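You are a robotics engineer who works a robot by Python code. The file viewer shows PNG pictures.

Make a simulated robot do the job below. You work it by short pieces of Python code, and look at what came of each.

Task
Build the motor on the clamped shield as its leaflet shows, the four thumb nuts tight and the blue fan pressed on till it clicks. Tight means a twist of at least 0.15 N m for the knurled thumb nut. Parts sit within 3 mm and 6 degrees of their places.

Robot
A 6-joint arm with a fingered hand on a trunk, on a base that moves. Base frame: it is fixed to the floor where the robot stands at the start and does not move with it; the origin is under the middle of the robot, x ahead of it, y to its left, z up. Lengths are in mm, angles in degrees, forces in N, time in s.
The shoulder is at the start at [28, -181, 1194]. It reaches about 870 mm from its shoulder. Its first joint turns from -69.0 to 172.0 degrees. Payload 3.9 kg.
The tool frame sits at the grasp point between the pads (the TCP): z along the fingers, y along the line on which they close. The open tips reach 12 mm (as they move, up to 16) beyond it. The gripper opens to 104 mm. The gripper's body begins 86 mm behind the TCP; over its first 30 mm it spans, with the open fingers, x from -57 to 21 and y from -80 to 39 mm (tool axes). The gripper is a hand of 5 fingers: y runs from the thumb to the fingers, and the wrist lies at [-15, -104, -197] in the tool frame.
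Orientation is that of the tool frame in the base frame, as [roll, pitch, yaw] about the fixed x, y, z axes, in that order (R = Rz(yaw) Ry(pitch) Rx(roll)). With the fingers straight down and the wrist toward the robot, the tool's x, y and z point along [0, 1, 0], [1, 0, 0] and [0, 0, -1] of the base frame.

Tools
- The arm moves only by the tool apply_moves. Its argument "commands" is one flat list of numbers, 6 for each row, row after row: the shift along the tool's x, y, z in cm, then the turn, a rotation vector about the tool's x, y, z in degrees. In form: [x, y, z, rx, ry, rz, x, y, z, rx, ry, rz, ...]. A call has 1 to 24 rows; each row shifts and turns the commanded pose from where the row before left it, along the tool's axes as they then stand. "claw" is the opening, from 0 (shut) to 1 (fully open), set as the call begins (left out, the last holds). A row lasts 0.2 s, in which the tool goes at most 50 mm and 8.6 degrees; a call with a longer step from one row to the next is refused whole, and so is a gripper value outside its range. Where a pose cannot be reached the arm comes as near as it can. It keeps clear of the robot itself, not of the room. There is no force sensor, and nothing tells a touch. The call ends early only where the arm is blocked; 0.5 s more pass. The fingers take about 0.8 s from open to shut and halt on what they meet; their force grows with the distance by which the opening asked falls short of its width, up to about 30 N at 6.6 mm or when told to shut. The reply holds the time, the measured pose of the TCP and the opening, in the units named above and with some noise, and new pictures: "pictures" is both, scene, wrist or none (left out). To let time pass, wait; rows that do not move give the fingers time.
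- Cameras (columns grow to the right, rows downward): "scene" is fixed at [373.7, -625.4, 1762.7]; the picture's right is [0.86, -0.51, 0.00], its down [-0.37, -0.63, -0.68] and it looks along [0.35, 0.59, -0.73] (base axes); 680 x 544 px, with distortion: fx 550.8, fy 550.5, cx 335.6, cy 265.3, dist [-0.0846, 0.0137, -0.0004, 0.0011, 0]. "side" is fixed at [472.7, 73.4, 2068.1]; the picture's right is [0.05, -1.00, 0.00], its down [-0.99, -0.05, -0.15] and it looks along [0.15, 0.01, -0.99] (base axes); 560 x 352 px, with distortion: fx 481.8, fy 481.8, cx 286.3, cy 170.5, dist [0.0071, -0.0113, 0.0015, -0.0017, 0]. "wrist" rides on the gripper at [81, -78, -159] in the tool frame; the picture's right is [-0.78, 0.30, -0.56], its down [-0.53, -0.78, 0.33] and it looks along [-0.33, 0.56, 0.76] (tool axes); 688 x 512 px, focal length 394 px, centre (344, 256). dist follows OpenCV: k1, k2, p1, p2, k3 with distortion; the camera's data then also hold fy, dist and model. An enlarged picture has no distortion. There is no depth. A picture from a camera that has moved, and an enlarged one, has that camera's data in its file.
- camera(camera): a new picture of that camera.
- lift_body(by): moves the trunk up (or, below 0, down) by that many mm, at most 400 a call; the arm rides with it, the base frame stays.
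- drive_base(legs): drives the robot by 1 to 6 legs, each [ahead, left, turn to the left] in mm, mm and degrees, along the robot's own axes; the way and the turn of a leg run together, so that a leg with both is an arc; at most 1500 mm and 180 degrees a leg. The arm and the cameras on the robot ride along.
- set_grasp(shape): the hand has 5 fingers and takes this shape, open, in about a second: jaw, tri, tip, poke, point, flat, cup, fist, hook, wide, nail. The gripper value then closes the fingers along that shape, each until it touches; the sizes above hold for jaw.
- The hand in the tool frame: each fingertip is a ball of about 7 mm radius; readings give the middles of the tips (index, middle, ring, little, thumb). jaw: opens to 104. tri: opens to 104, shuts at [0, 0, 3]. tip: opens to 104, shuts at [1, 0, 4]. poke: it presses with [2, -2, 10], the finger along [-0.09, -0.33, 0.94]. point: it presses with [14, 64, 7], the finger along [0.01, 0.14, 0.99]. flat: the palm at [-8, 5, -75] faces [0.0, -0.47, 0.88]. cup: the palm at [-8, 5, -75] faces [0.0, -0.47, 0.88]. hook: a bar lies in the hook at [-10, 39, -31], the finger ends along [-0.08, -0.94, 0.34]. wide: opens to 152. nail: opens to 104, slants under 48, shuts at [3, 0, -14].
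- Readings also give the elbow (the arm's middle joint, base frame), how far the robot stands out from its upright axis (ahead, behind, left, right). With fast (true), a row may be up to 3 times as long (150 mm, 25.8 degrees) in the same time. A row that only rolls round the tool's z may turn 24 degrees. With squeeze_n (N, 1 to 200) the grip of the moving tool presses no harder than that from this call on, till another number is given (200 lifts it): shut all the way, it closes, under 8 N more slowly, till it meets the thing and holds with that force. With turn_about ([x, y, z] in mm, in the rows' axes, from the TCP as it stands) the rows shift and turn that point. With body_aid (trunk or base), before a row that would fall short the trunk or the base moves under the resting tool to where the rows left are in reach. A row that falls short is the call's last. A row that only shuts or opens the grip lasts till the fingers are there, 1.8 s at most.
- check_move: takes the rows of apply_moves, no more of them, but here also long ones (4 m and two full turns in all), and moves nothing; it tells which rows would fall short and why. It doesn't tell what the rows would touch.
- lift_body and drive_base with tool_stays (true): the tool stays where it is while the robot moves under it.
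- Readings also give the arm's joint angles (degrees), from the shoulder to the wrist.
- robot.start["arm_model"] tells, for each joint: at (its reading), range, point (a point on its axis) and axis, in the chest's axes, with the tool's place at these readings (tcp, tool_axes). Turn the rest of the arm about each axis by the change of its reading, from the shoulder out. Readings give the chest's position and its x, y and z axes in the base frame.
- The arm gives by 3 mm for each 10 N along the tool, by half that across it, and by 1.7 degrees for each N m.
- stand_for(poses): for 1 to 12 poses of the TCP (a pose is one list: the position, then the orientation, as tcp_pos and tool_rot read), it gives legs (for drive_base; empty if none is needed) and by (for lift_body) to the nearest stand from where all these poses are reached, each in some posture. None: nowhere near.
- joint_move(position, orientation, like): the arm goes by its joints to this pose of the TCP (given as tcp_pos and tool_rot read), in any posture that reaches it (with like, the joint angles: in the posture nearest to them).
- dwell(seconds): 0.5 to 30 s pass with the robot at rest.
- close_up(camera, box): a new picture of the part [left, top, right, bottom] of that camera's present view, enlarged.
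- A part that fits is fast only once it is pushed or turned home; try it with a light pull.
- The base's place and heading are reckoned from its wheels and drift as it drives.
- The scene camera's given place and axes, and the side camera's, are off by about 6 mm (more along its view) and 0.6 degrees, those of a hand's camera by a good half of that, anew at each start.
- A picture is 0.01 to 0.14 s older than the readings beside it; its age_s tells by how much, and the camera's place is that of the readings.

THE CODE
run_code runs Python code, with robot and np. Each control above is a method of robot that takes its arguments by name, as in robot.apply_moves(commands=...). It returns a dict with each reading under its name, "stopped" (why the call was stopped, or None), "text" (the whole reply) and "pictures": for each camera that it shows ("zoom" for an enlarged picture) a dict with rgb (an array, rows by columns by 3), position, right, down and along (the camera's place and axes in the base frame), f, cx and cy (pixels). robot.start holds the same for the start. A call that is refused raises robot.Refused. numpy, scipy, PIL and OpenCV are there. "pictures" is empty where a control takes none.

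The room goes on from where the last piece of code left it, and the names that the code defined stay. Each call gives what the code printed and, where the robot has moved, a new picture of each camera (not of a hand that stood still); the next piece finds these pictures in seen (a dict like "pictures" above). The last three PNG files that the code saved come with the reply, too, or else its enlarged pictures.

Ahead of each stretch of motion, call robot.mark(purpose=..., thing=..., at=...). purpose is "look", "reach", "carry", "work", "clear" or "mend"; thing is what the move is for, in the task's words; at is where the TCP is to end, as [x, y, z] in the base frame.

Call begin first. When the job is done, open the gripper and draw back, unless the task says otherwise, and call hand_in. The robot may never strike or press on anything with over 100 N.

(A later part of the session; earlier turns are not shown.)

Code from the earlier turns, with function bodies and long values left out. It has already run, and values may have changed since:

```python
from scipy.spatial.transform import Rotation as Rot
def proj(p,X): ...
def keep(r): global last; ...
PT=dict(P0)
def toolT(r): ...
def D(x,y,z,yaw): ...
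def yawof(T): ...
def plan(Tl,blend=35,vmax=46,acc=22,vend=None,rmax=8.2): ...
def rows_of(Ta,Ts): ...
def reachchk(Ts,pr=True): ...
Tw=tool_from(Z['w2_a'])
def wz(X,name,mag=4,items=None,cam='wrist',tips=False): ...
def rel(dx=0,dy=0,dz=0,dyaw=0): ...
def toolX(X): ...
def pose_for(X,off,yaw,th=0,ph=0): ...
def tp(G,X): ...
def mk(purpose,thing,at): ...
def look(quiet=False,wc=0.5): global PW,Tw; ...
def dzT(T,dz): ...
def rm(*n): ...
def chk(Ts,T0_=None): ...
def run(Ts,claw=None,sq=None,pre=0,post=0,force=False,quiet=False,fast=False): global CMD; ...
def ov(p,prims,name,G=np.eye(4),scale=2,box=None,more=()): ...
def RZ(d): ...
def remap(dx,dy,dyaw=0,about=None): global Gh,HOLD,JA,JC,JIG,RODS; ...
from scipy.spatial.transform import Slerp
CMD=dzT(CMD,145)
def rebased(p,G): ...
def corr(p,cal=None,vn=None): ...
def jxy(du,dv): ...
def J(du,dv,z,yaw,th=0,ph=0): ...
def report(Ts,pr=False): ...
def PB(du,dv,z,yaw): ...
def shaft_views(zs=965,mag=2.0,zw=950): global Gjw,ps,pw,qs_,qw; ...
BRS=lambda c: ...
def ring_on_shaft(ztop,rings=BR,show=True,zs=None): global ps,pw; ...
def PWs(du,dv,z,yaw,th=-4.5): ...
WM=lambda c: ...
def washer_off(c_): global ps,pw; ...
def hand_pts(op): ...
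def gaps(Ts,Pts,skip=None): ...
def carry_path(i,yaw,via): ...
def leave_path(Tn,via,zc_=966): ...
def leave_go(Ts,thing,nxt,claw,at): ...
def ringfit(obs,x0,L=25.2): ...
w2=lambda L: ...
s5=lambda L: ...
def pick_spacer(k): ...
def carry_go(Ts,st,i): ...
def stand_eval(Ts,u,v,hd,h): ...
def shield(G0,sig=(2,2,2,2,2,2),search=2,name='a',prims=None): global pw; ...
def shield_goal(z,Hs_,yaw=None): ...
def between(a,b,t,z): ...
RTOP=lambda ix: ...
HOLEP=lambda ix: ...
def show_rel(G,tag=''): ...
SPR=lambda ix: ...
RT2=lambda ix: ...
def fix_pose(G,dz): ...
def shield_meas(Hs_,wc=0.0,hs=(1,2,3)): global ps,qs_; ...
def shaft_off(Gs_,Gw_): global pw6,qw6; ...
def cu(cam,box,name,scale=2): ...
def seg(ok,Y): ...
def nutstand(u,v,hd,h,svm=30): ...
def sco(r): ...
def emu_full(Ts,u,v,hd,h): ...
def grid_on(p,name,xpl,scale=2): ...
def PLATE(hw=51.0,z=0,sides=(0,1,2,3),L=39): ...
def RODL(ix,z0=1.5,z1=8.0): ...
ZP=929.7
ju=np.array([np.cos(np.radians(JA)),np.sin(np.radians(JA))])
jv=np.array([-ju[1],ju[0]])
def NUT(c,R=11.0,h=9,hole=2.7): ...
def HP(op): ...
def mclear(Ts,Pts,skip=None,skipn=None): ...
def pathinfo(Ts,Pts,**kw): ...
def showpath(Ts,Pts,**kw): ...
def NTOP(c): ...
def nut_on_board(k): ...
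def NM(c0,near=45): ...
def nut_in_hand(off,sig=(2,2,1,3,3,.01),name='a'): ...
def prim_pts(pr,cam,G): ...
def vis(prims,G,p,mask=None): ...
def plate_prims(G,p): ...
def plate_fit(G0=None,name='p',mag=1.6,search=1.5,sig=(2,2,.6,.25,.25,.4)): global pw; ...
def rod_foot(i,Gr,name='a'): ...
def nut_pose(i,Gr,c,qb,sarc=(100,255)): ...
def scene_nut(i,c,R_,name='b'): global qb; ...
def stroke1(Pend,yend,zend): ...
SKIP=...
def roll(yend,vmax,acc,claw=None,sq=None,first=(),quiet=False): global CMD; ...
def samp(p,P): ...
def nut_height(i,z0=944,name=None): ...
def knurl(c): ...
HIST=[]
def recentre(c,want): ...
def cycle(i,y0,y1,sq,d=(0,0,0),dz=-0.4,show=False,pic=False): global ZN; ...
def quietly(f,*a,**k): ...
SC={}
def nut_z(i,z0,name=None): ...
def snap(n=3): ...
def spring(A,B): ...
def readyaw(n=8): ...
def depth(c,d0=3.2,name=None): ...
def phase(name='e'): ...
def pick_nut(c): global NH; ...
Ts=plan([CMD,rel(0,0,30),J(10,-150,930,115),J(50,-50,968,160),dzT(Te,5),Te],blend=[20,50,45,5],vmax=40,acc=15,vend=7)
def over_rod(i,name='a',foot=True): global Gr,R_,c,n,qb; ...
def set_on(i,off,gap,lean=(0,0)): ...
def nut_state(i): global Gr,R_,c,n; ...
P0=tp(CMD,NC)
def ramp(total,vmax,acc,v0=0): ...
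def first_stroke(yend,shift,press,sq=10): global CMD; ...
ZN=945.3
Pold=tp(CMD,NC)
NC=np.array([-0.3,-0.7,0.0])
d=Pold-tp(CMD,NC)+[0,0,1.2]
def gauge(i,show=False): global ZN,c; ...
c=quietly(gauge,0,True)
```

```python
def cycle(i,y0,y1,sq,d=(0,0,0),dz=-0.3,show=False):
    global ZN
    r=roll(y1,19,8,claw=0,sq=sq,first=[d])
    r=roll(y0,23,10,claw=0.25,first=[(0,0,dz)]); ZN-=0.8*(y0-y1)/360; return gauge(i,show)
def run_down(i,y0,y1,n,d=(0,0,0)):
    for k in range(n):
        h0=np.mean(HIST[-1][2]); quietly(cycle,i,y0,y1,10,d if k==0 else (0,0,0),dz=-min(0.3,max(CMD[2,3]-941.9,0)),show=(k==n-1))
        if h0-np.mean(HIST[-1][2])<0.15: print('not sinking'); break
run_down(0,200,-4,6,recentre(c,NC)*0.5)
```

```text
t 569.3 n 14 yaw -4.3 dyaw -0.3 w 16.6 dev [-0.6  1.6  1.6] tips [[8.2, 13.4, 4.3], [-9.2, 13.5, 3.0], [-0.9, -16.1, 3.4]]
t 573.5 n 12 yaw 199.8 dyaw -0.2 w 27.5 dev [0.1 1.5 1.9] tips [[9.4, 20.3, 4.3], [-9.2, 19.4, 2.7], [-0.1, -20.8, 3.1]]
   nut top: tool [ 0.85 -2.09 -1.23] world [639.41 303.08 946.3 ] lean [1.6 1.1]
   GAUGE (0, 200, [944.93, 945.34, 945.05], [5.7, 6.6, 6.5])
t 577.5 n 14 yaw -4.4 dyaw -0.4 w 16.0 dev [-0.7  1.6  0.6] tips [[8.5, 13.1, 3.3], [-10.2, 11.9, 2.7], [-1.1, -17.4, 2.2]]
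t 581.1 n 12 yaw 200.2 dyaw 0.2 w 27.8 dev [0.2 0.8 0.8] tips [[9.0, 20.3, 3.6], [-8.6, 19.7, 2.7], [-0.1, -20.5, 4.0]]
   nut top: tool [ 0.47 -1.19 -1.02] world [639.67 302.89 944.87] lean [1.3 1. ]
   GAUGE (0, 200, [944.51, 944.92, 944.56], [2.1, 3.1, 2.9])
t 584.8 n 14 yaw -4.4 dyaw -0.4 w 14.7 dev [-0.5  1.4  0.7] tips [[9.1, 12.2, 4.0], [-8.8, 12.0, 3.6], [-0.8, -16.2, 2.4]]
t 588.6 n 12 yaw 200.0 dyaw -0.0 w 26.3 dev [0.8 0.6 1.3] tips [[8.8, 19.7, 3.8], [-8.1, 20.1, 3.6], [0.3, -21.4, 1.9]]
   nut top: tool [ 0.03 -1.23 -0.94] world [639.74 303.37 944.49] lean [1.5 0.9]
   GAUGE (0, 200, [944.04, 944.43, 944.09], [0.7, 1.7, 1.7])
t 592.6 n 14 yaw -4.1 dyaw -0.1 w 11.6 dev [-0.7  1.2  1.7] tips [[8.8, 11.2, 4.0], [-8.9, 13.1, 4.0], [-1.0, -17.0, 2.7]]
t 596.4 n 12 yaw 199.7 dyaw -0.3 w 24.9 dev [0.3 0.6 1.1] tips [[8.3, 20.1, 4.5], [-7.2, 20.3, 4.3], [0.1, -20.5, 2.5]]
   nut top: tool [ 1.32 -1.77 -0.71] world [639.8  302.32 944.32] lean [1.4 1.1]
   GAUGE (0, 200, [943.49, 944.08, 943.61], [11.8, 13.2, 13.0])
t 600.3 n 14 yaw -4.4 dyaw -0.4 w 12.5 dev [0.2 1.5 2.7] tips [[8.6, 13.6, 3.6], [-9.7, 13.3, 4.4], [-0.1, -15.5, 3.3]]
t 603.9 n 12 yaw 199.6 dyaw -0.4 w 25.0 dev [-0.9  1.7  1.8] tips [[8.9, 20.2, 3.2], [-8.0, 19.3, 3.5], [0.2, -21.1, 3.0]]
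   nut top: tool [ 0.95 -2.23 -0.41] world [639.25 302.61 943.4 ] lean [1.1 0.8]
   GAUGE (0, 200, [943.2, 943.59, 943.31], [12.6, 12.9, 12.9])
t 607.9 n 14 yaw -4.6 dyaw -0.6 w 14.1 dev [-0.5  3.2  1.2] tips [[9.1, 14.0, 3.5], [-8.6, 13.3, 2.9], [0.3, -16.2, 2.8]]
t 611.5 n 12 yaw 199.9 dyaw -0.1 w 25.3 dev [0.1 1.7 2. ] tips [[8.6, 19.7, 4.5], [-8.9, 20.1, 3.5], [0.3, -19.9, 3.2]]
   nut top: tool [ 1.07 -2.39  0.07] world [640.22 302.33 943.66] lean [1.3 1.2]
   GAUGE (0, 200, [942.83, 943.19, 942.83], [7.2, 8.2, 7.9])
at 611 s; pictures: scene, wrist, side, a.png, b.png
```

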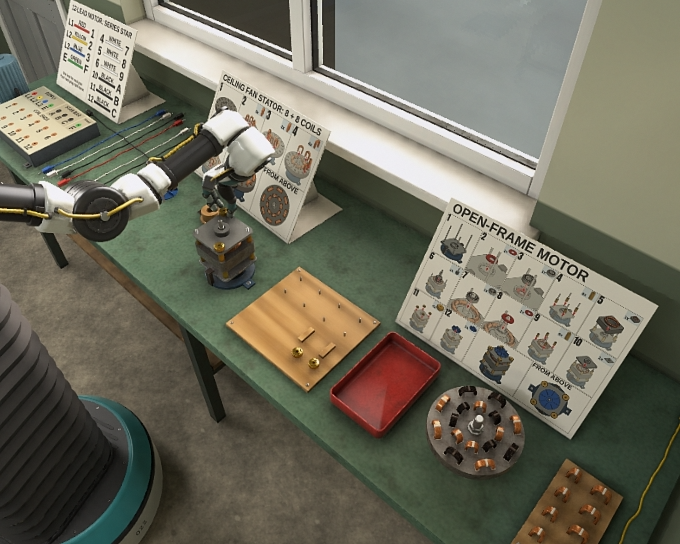

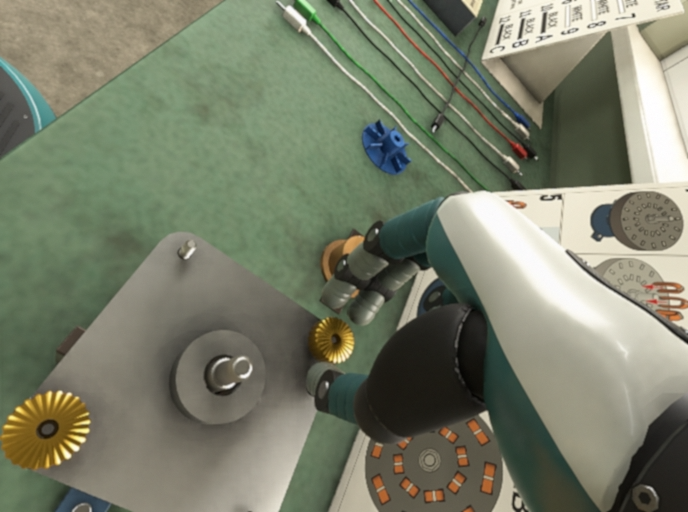

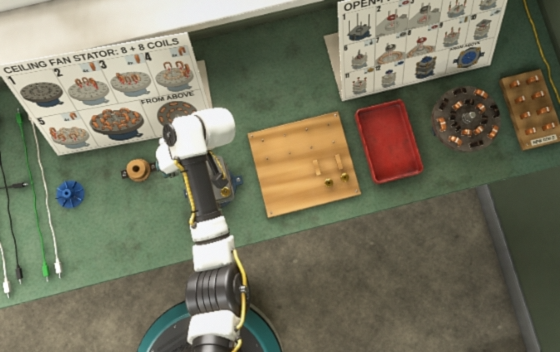

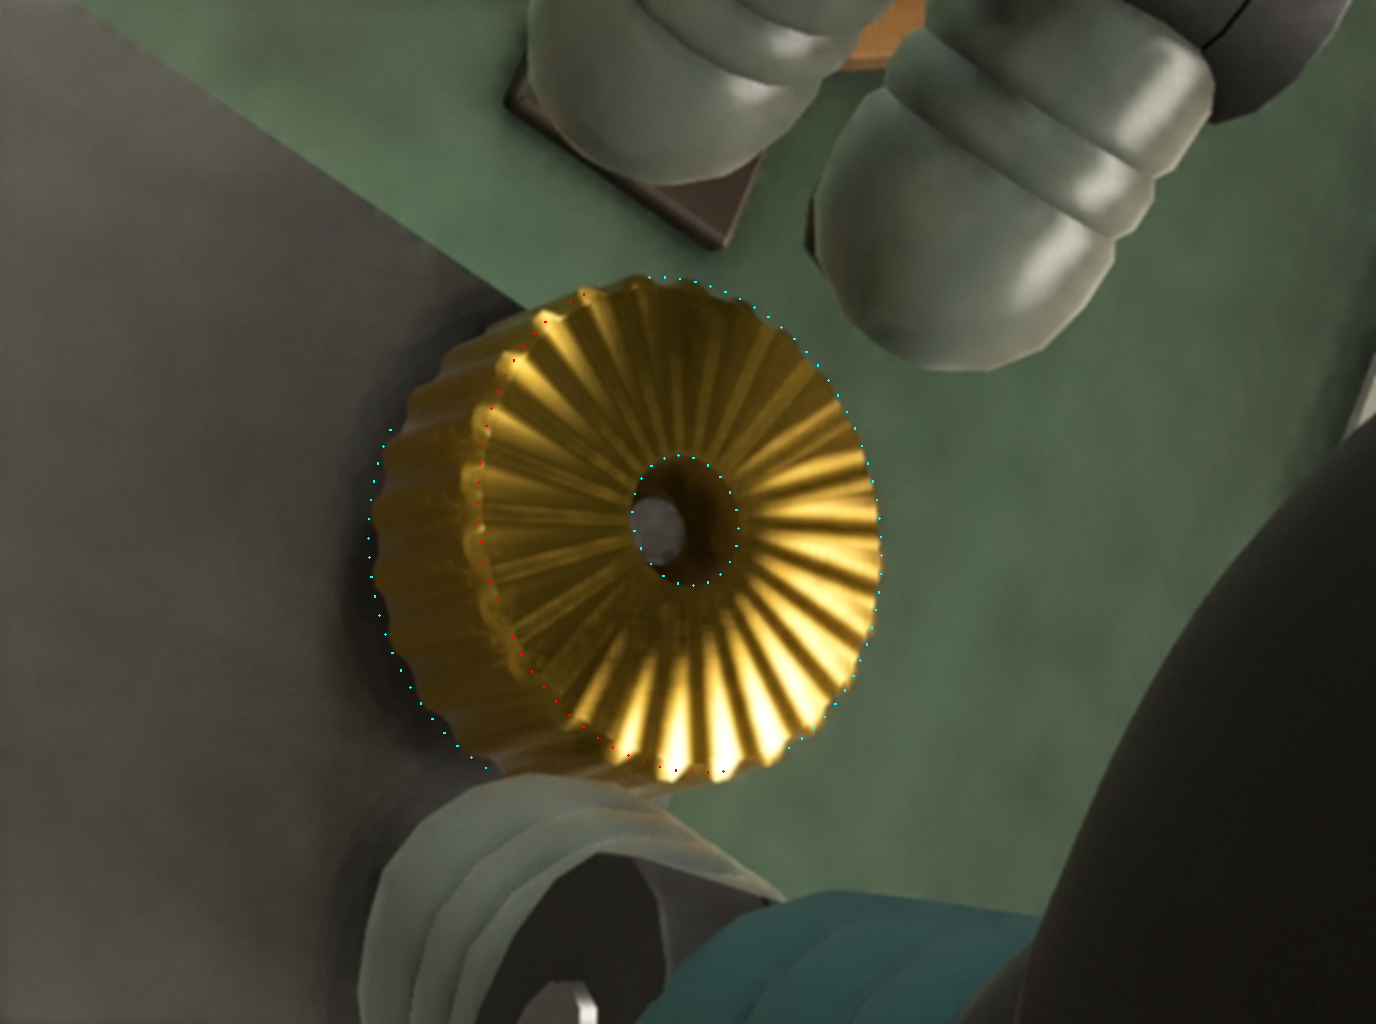

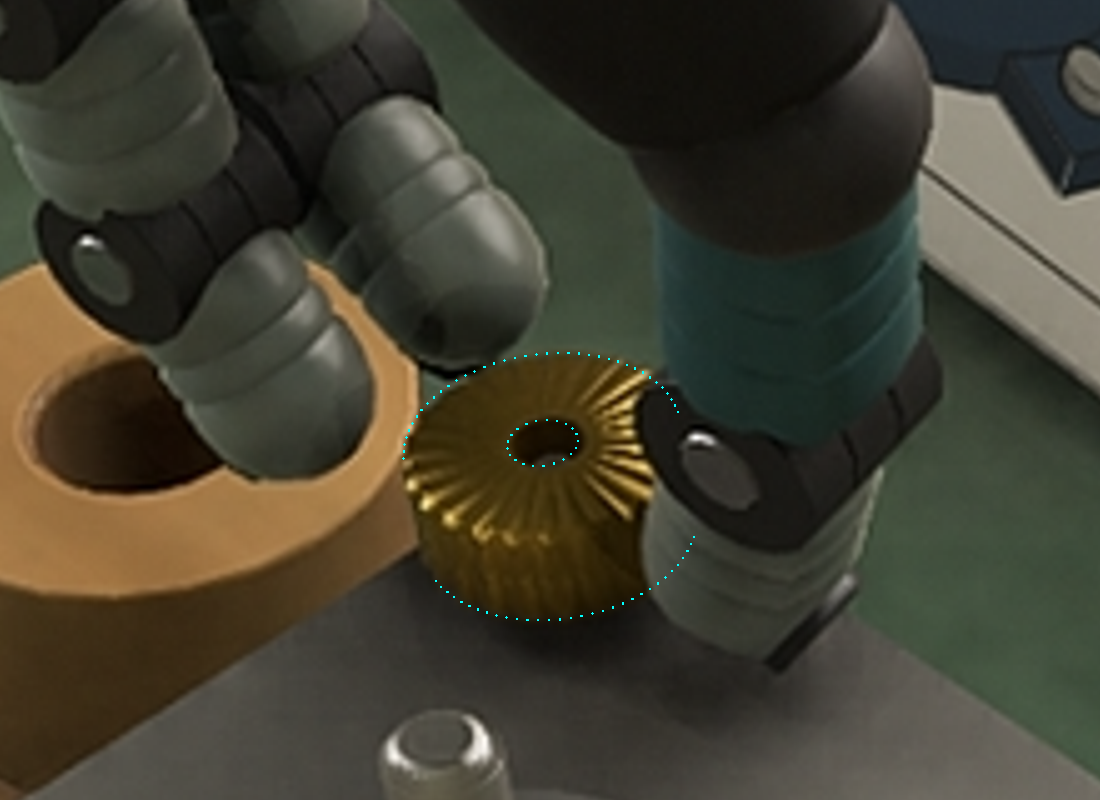

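```python
def centre_open(want=(-0.6,-0.6)):
    """measure the nut under the open hand; its height in the tool comes from the plate"""
    look(True,wc=0); Gr=plate_fit(sig=(2,2,1.5,.25,.25,.4),search=2.5); rm('p'); zt=toolX(tp(Gr,[0,0,0])*[0,0,1]+[*Tw[:2,3],ZN-ZP])[2]
    c,n=nut_in_hand([NC[0],NC[1],zt],sig=(2,2,.15,2,2,.01)); return c,zt,recentre(c,want)
c,zt,d=quietly(centre_open); print(zt,d)
def twist_stroke(dy,sq,d,vmax=12):
    y=yawof(CMD)-dy
    r=roll(y,vmax,5,claw=0,sq=sq,first=[d,(0,0,0)]); look(True,wc=0); c,n=nut_in_hand([NC[0],NC[1],zt],sig=(2,2,.3,2,2,.01),name='a'); A_=snap()
    r=roll(y,9,6,claw=0.26,first=[(0,0,0)]); B_=snap(); x=spring(A_,B_); k,dd,c=phase(); return x,k,c
dz=float(np.clip(-0.6-zt,-1.2,0)); zt+=dz
x,k,c=quietly(twist_stroke,140,22,d+[0,0.3,dz],15)
```

```text
plate centre [  2.41  -0.36 930.12] lean [-0.    0.04] yaw -0.29 holes [[2.7, -0.5], [2.3, -0.6], [2.2, -0.2], [2.5, -0.1]]
   nut top: tool [ 0.74 -2.1   0.8 ] world [640.43 302.72 942.94] lean [1.1 0.5]
0.7539115827732901 [-0.75 -1.87  0.  ]
t 614.7 n 14 yaw 59.7 dyaw -0.3 w 12.2 dev [0.1 4.1 0.8] tips [[9.2, 11.2, 4.3], [-9.6, 14.2, 2.6], [-2.2, -15.2, 3.2]]
   nut top: tool [-1.31 -0.5  -0.33] world [639.9  304.06 941.39] lean [ 0.8 -0.5]
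t 616.0 n 1 yaw 59.8 dyaw -0.2 w 27.1 dev [1.4 1.9 1.4] tips [[8.8, 20.8, 4.0], [-8.8, 20.8, 3.8], [-0.4, -21.9, 2.8]]
   spring [ 0.1  -2.73  0.2  -0.21  0.08  0.  ] sd [0.05 0.04 0.08 0.01 0.02 0.01] n 79 on plate 5 mad 0.101 -> twist -0.002 Nm
   nut top: tool [ 1.6  -2.42 -1.2 ] world [640.11 305.47 942.92] lean [-0.2 -0.7]
   knurl [5.4, 5.7, 5.8] depth 2.23 rot [ 0.2   0.03 -0.31]
at 616 s; pictures: scene, wrist, side, a.png, e.png
```

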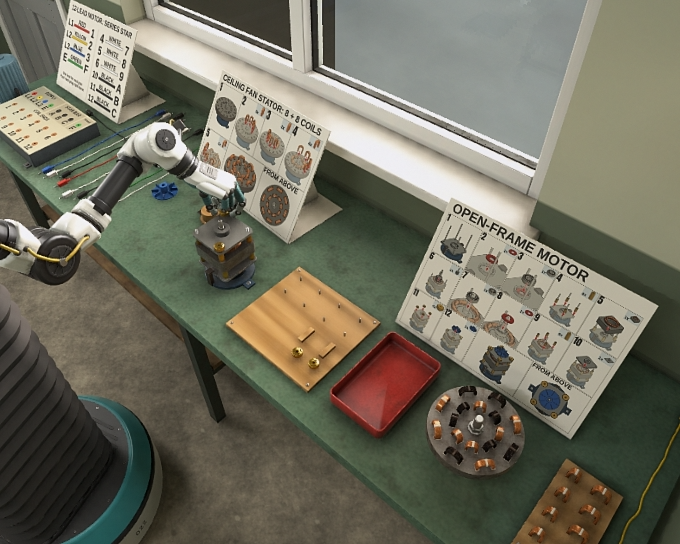

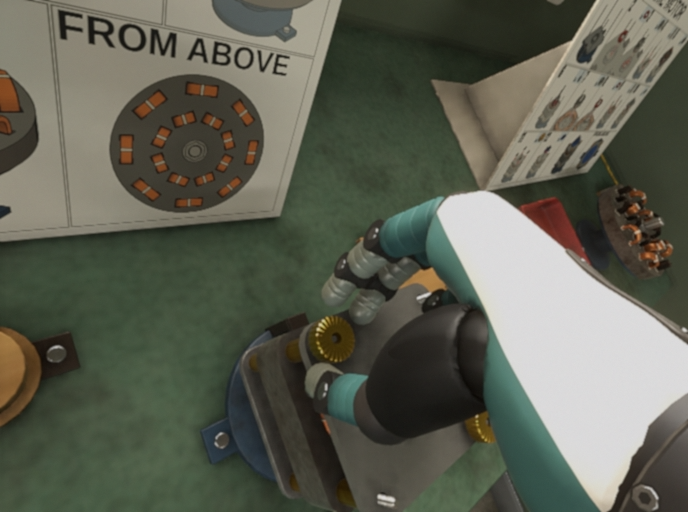

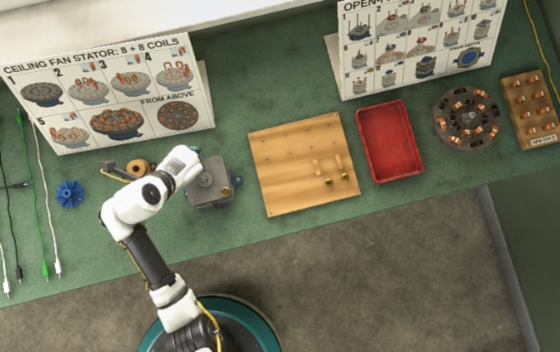

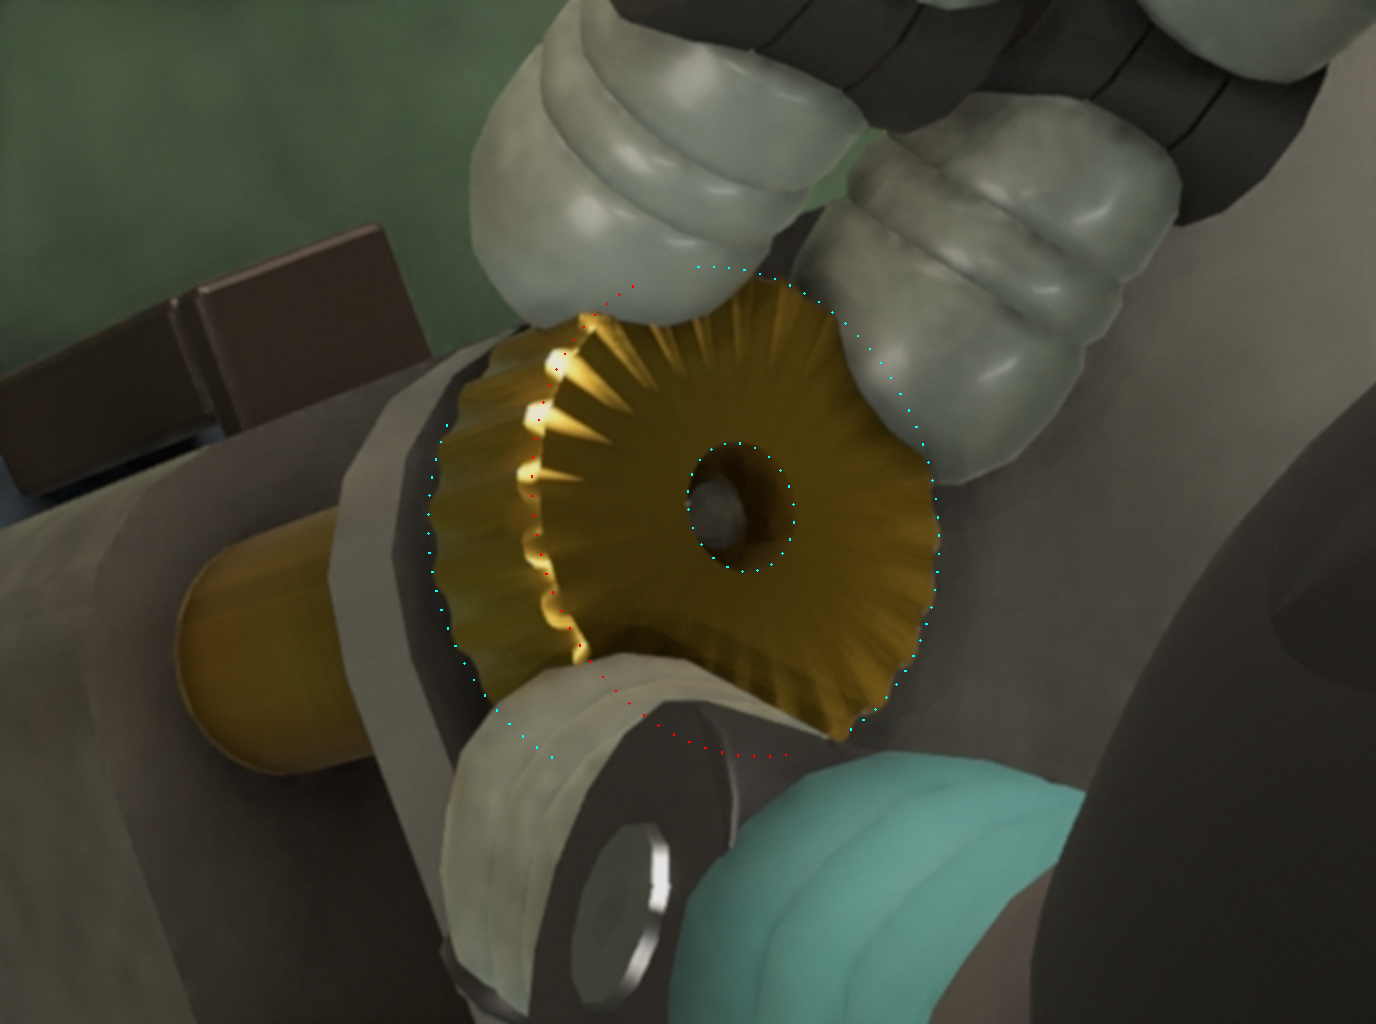

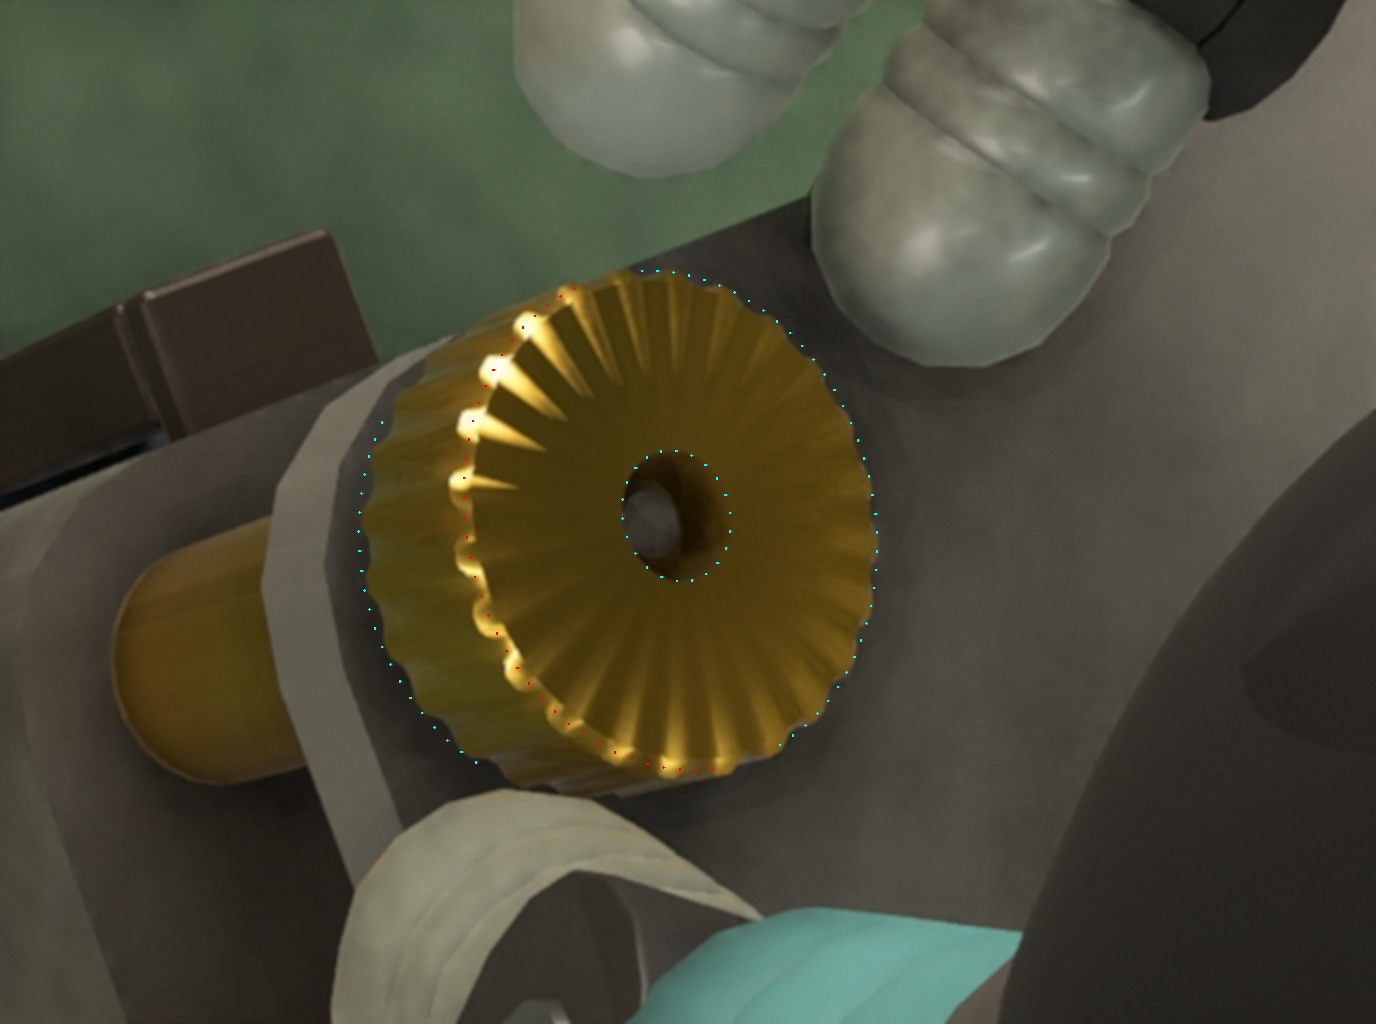

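```python
zt=-0.7; look(True,wc=0); c,n=quietly(nut_in_hand,[1,-2,zt],sig=(2,2,.1,2,2,.01)); d=recentre(c,(-0.6,-0.2))+[0,0.4,0]; print(d)
x,k,c=quietly(twist_stroke,37.5,200,d,9)
```

```text
nut top: tool [ 1.31 -2.17 -0.68] world [640.17 305.11 942.4 ] lean [ 0.1 -0.3]
[-0.74  3.05  0.  ]
t 618.2 n 8 yaw 22.3 dyaw -0.2 w 11.3 dev [2.3 2.6 1.2] tips [[9.0, 11.0, 3.7], [-9.0, 14.0, 3.6], [-4.7, -13.0, 1.3]]
   nut top: tool [-2.24  1.16 -0.59] world [639.8  304.71 942.87] lean [-0.1 -0.9]
t 619.5 n 1 yaw 22.2 dyaw -0.3 w 30.4 dev [-1.   1.9  1.9] tips [[9.2, 21.8, 3.2], [-9.3, 21.2, 2.7], [-1.3, -21.9, 2.2]]
   spring [-1.94 -1.24  0.47 -0.06  0.3  -0.11] sd [0.13 0.05 0.13 0.01 0.05 0.01] n 164 on plate 0 mad 0.163 -> twist 0.066 Nm
   nut top: tool [ 0.52  0.34 -1.17] world [639.9  305.99 943.45] lean [-0.5 -1. ]
   knurl [15.0, 0.5, 0.1] depth 2.28 rot [ 0.12  0.01 -0.35]
at 620 s; pictures: scene, wrist, side, a.png, e.png
```

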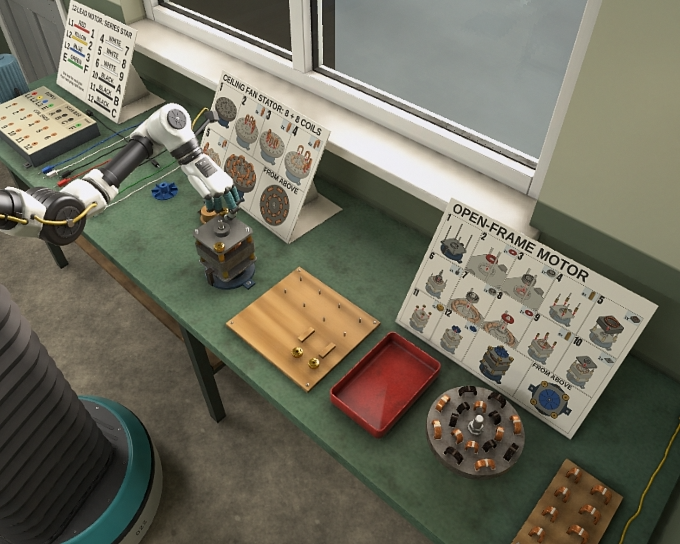

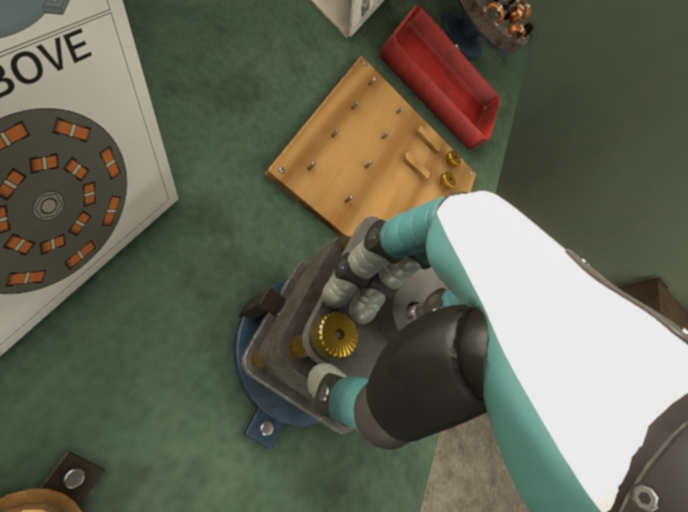

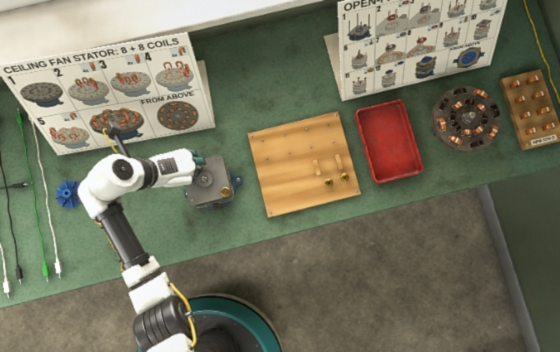

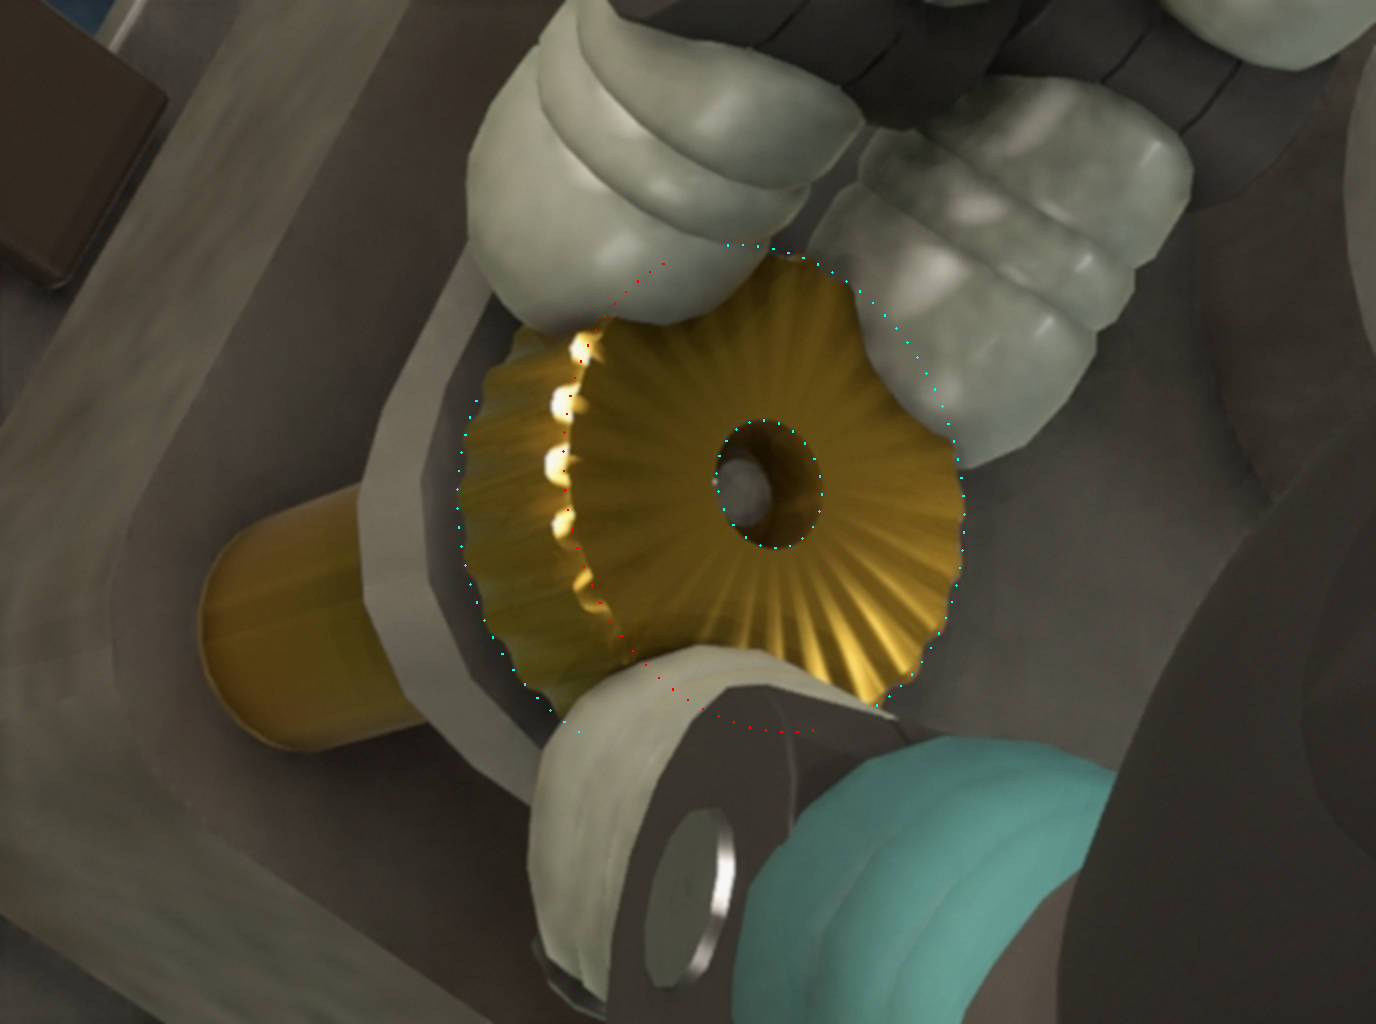

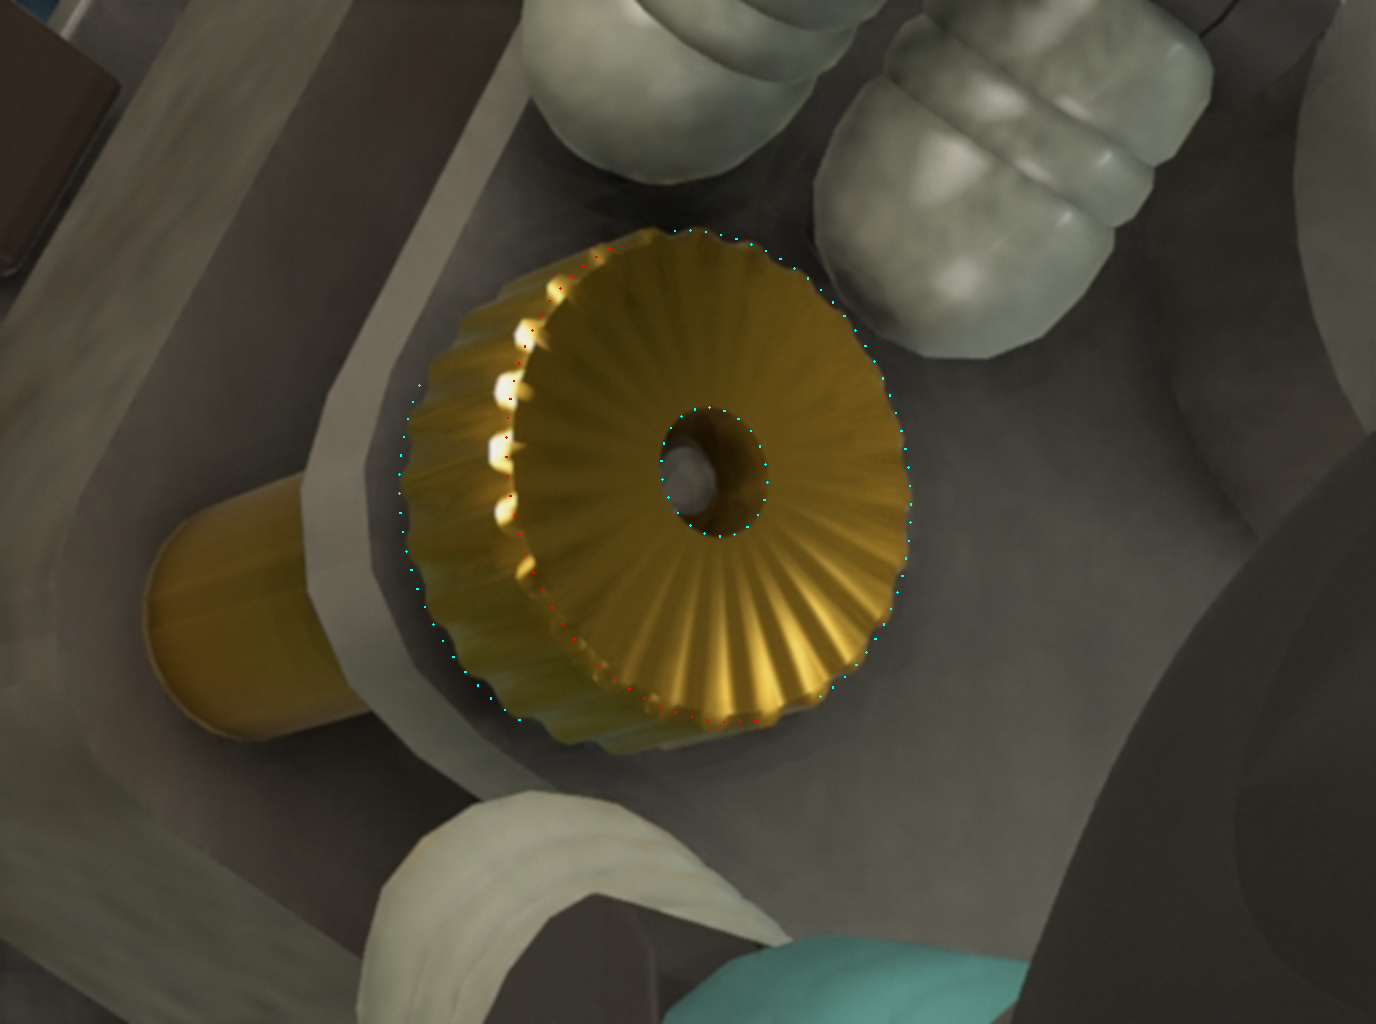

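```python
d=recentre(c,(-0.2,-0.2))+[0,0.2,0]; print(d)
x,k,c=quietly(twist_stroke,26,200,d,8)
```

```text
[ 0.87 -0.03  0.  ]
t 622.5 n 7 yaw -3.7 dyaw -0.2 w 10.6 dev [-3.1  4.8 -0.9] tips [[15.7, 9.2, 3.5], [-12.3, 8.1, 0.9], [-2.0, -10.5, 1.1]]
   nut top: tool [ 2.1   1.28 -0.65] world [639.02 306.99 941.18] lean [-1.8 -0.5]
t 623.8 n 1 yaw -3.7 dyaw -0.2 w 28.5 dev [-0.8  0.1  1.9] tips [[9.2, 19.7, 4.3], [-9.0, 21.2, 3.7], [0.1, -22.3, 3.4]]
   spring [ 1.16 -3.27  0.39  0.33 -0.23 -0.04] sd [0.2  0.13 0.27 0.04 0.08 0.02] n 122 on plate 6 mad 0.274 -> twist 0.025 Nm
   nut top: tool [ 0.77 -0.05 -1.15] world [640.44 304.48 943.34] lean [-1.6 -0. ]
   knurl [14.5, 0.7, 0.1] depth 2.26 rot [ 0.4   0.11 -0.26]
at 624 s; pictures: scene, wrist, side, a.png, e.png
```

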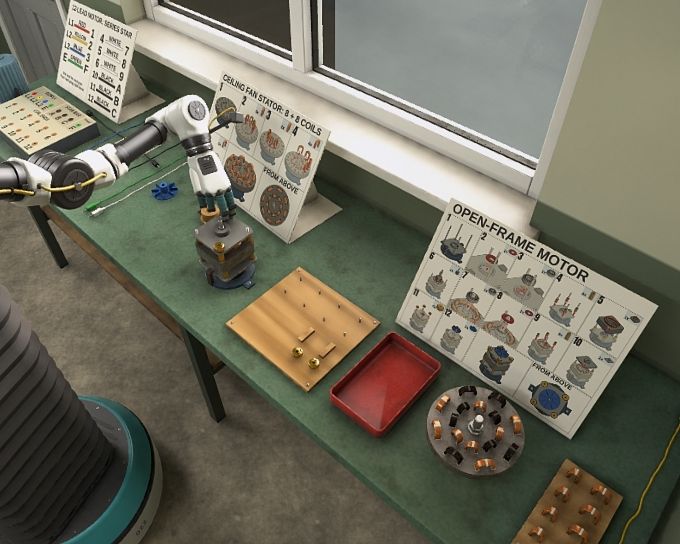

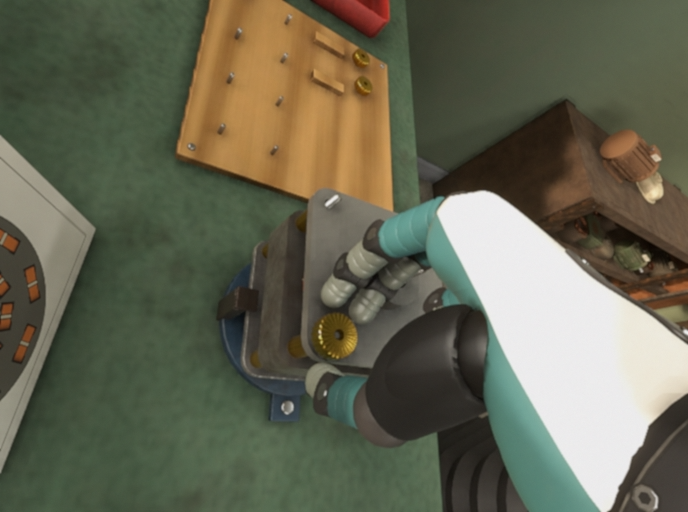

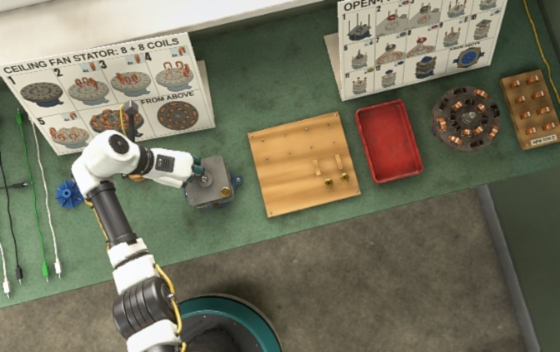

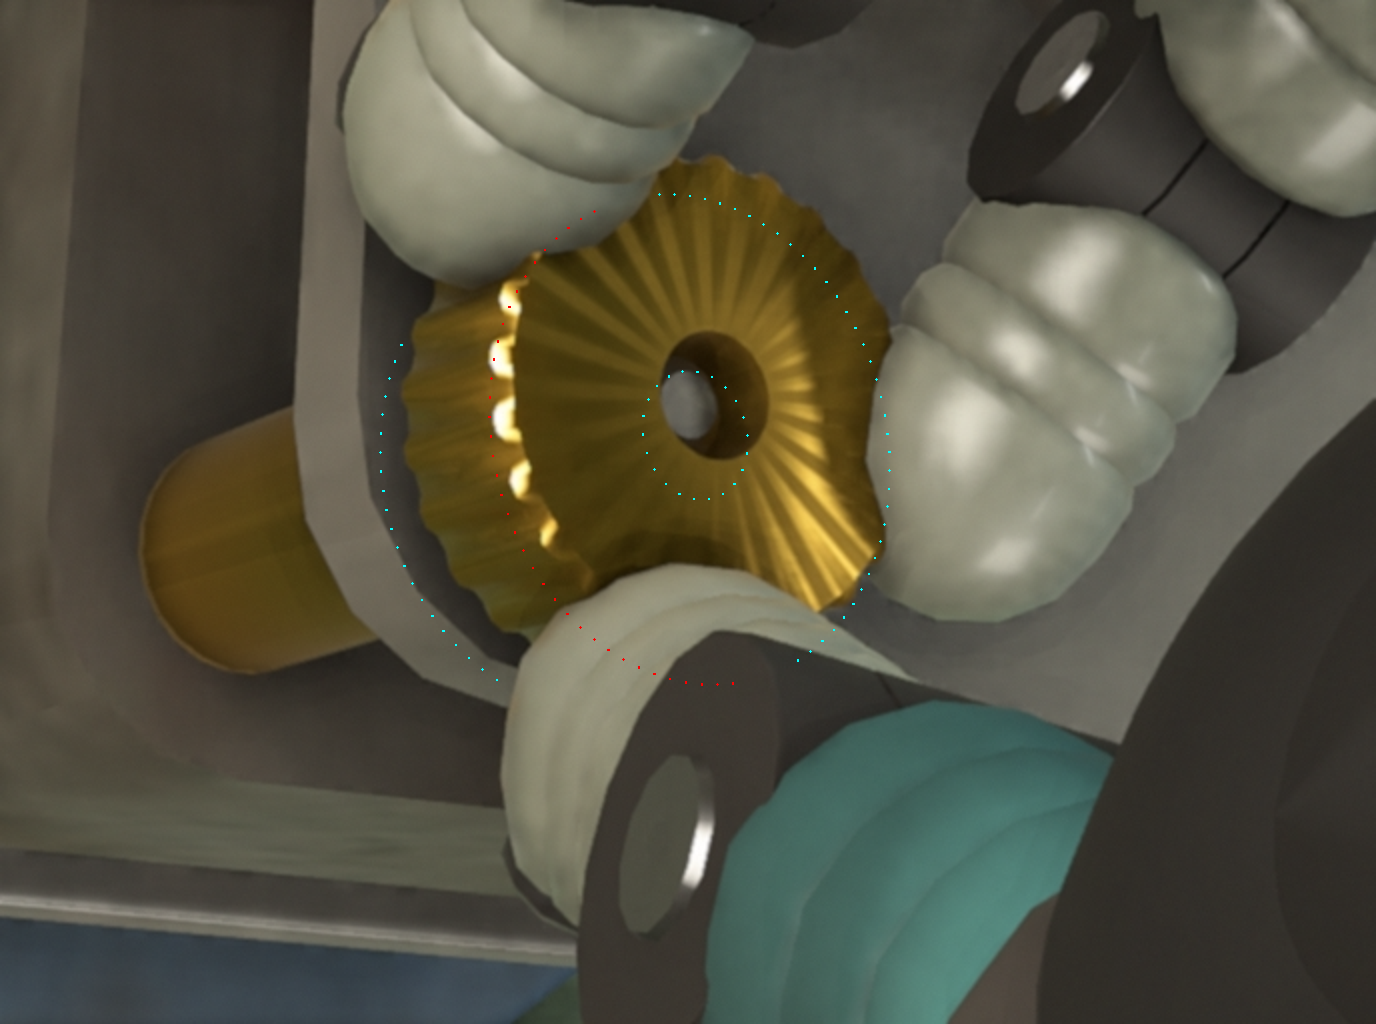

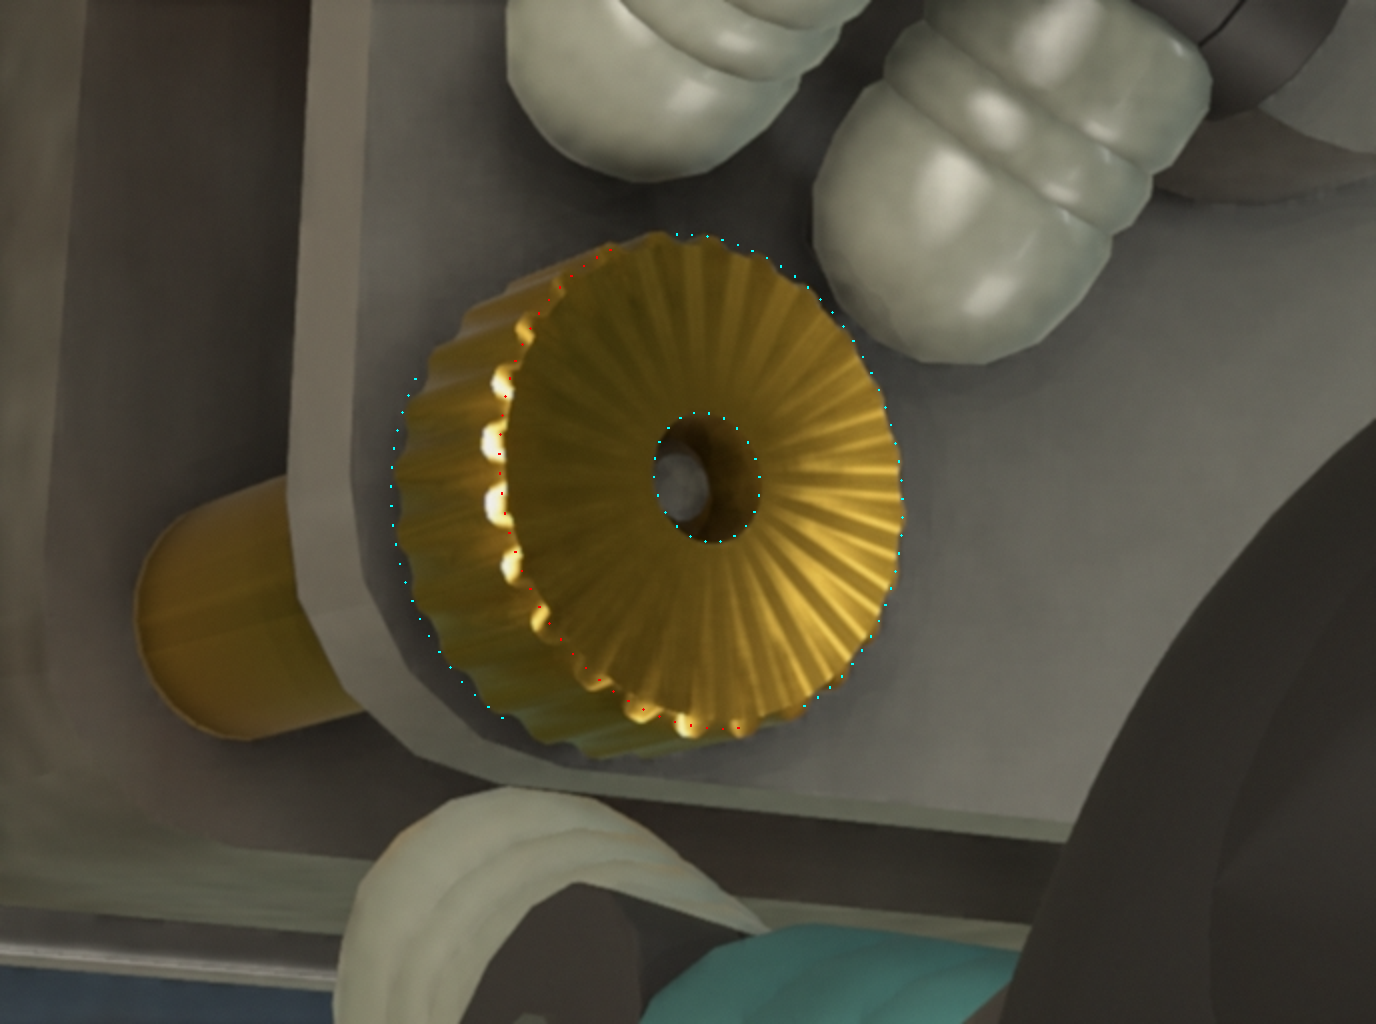

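```python
DONE=[2,0]
N=PT['nut3']+[0.0,0.3,0]; Th=pose_for(N+[0,0,19],[-0.6,-0.4,-0.3],65)
Ts=plan([CMD,rel(0,0,30),J(35,-70,972,18),J(-25,-230,925,52),dzT(Th,30),Th],blend=[12,40,40,20],vend=9,vmax=44,acc=18); showpath(Ts,HP(21)); print(reachchk(Ts,False))
for k in (3,4):
    N_=PT['nut%d'%k]
    for w in ('wA','wB'): print(k,w,((PT[w]-N_)[:2]@ju).round(),((PT[w]-N_)[:2]@jv).round())
pb=wz((PT['nut3']+PT['nut4'])/2,'b',6,cam='side'); q=rebased(pb,np.eye(4))
def tipsdraw(T,op=21.5): return [('circ',tp(T,h[:3]),h[3]) for h in HP(op)[:3]]
ov(q,tipsdraw(pose_for(PT['nut3'],[0,0,0],65))+tipsdraw(pose_for(PT['nut4'],[0,0,0],55))+[('circ',PT['nut3'],11),('circ',PT['nut4'],11)],'b',scale=2)
```

```text
{'n': 14, 'm': 5.0, 'sv': 49.0, 'q2': 7.0, 'step': 11.0, 'c': [5.0, 16.0, 21.0, 22.0, 29.0, 49.0, 75.0, 101.0, 96.0, 67.0, 47.0, 29.0, 17.0, 11.0]}
    [(42, 40, 952, -3), (41, 26, 971, -1), (39, -14, 971, 7), (35, -52, 971, 15), (27, -90, 966, 22), (14, -126, 956, 30), (1, -162, 945, 38), (-13, -198, 934, 45), (-29, -233, 919, 52), (-46, -262, 899, 58), (-59, -283, 881, 63), (-66, -293, 863, 65), (-67, -294, 848, 65), (-67, -294, 843, 65)]
(np.float64(5.061555402523709), np.float64(49.498358946124775))
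3 wA 48.0 20.0
3 wB 47.0 -40.0
4 wA 44.0 64.0
4 wB 44.0 4.0
at 624 s; pictures: b.png
```

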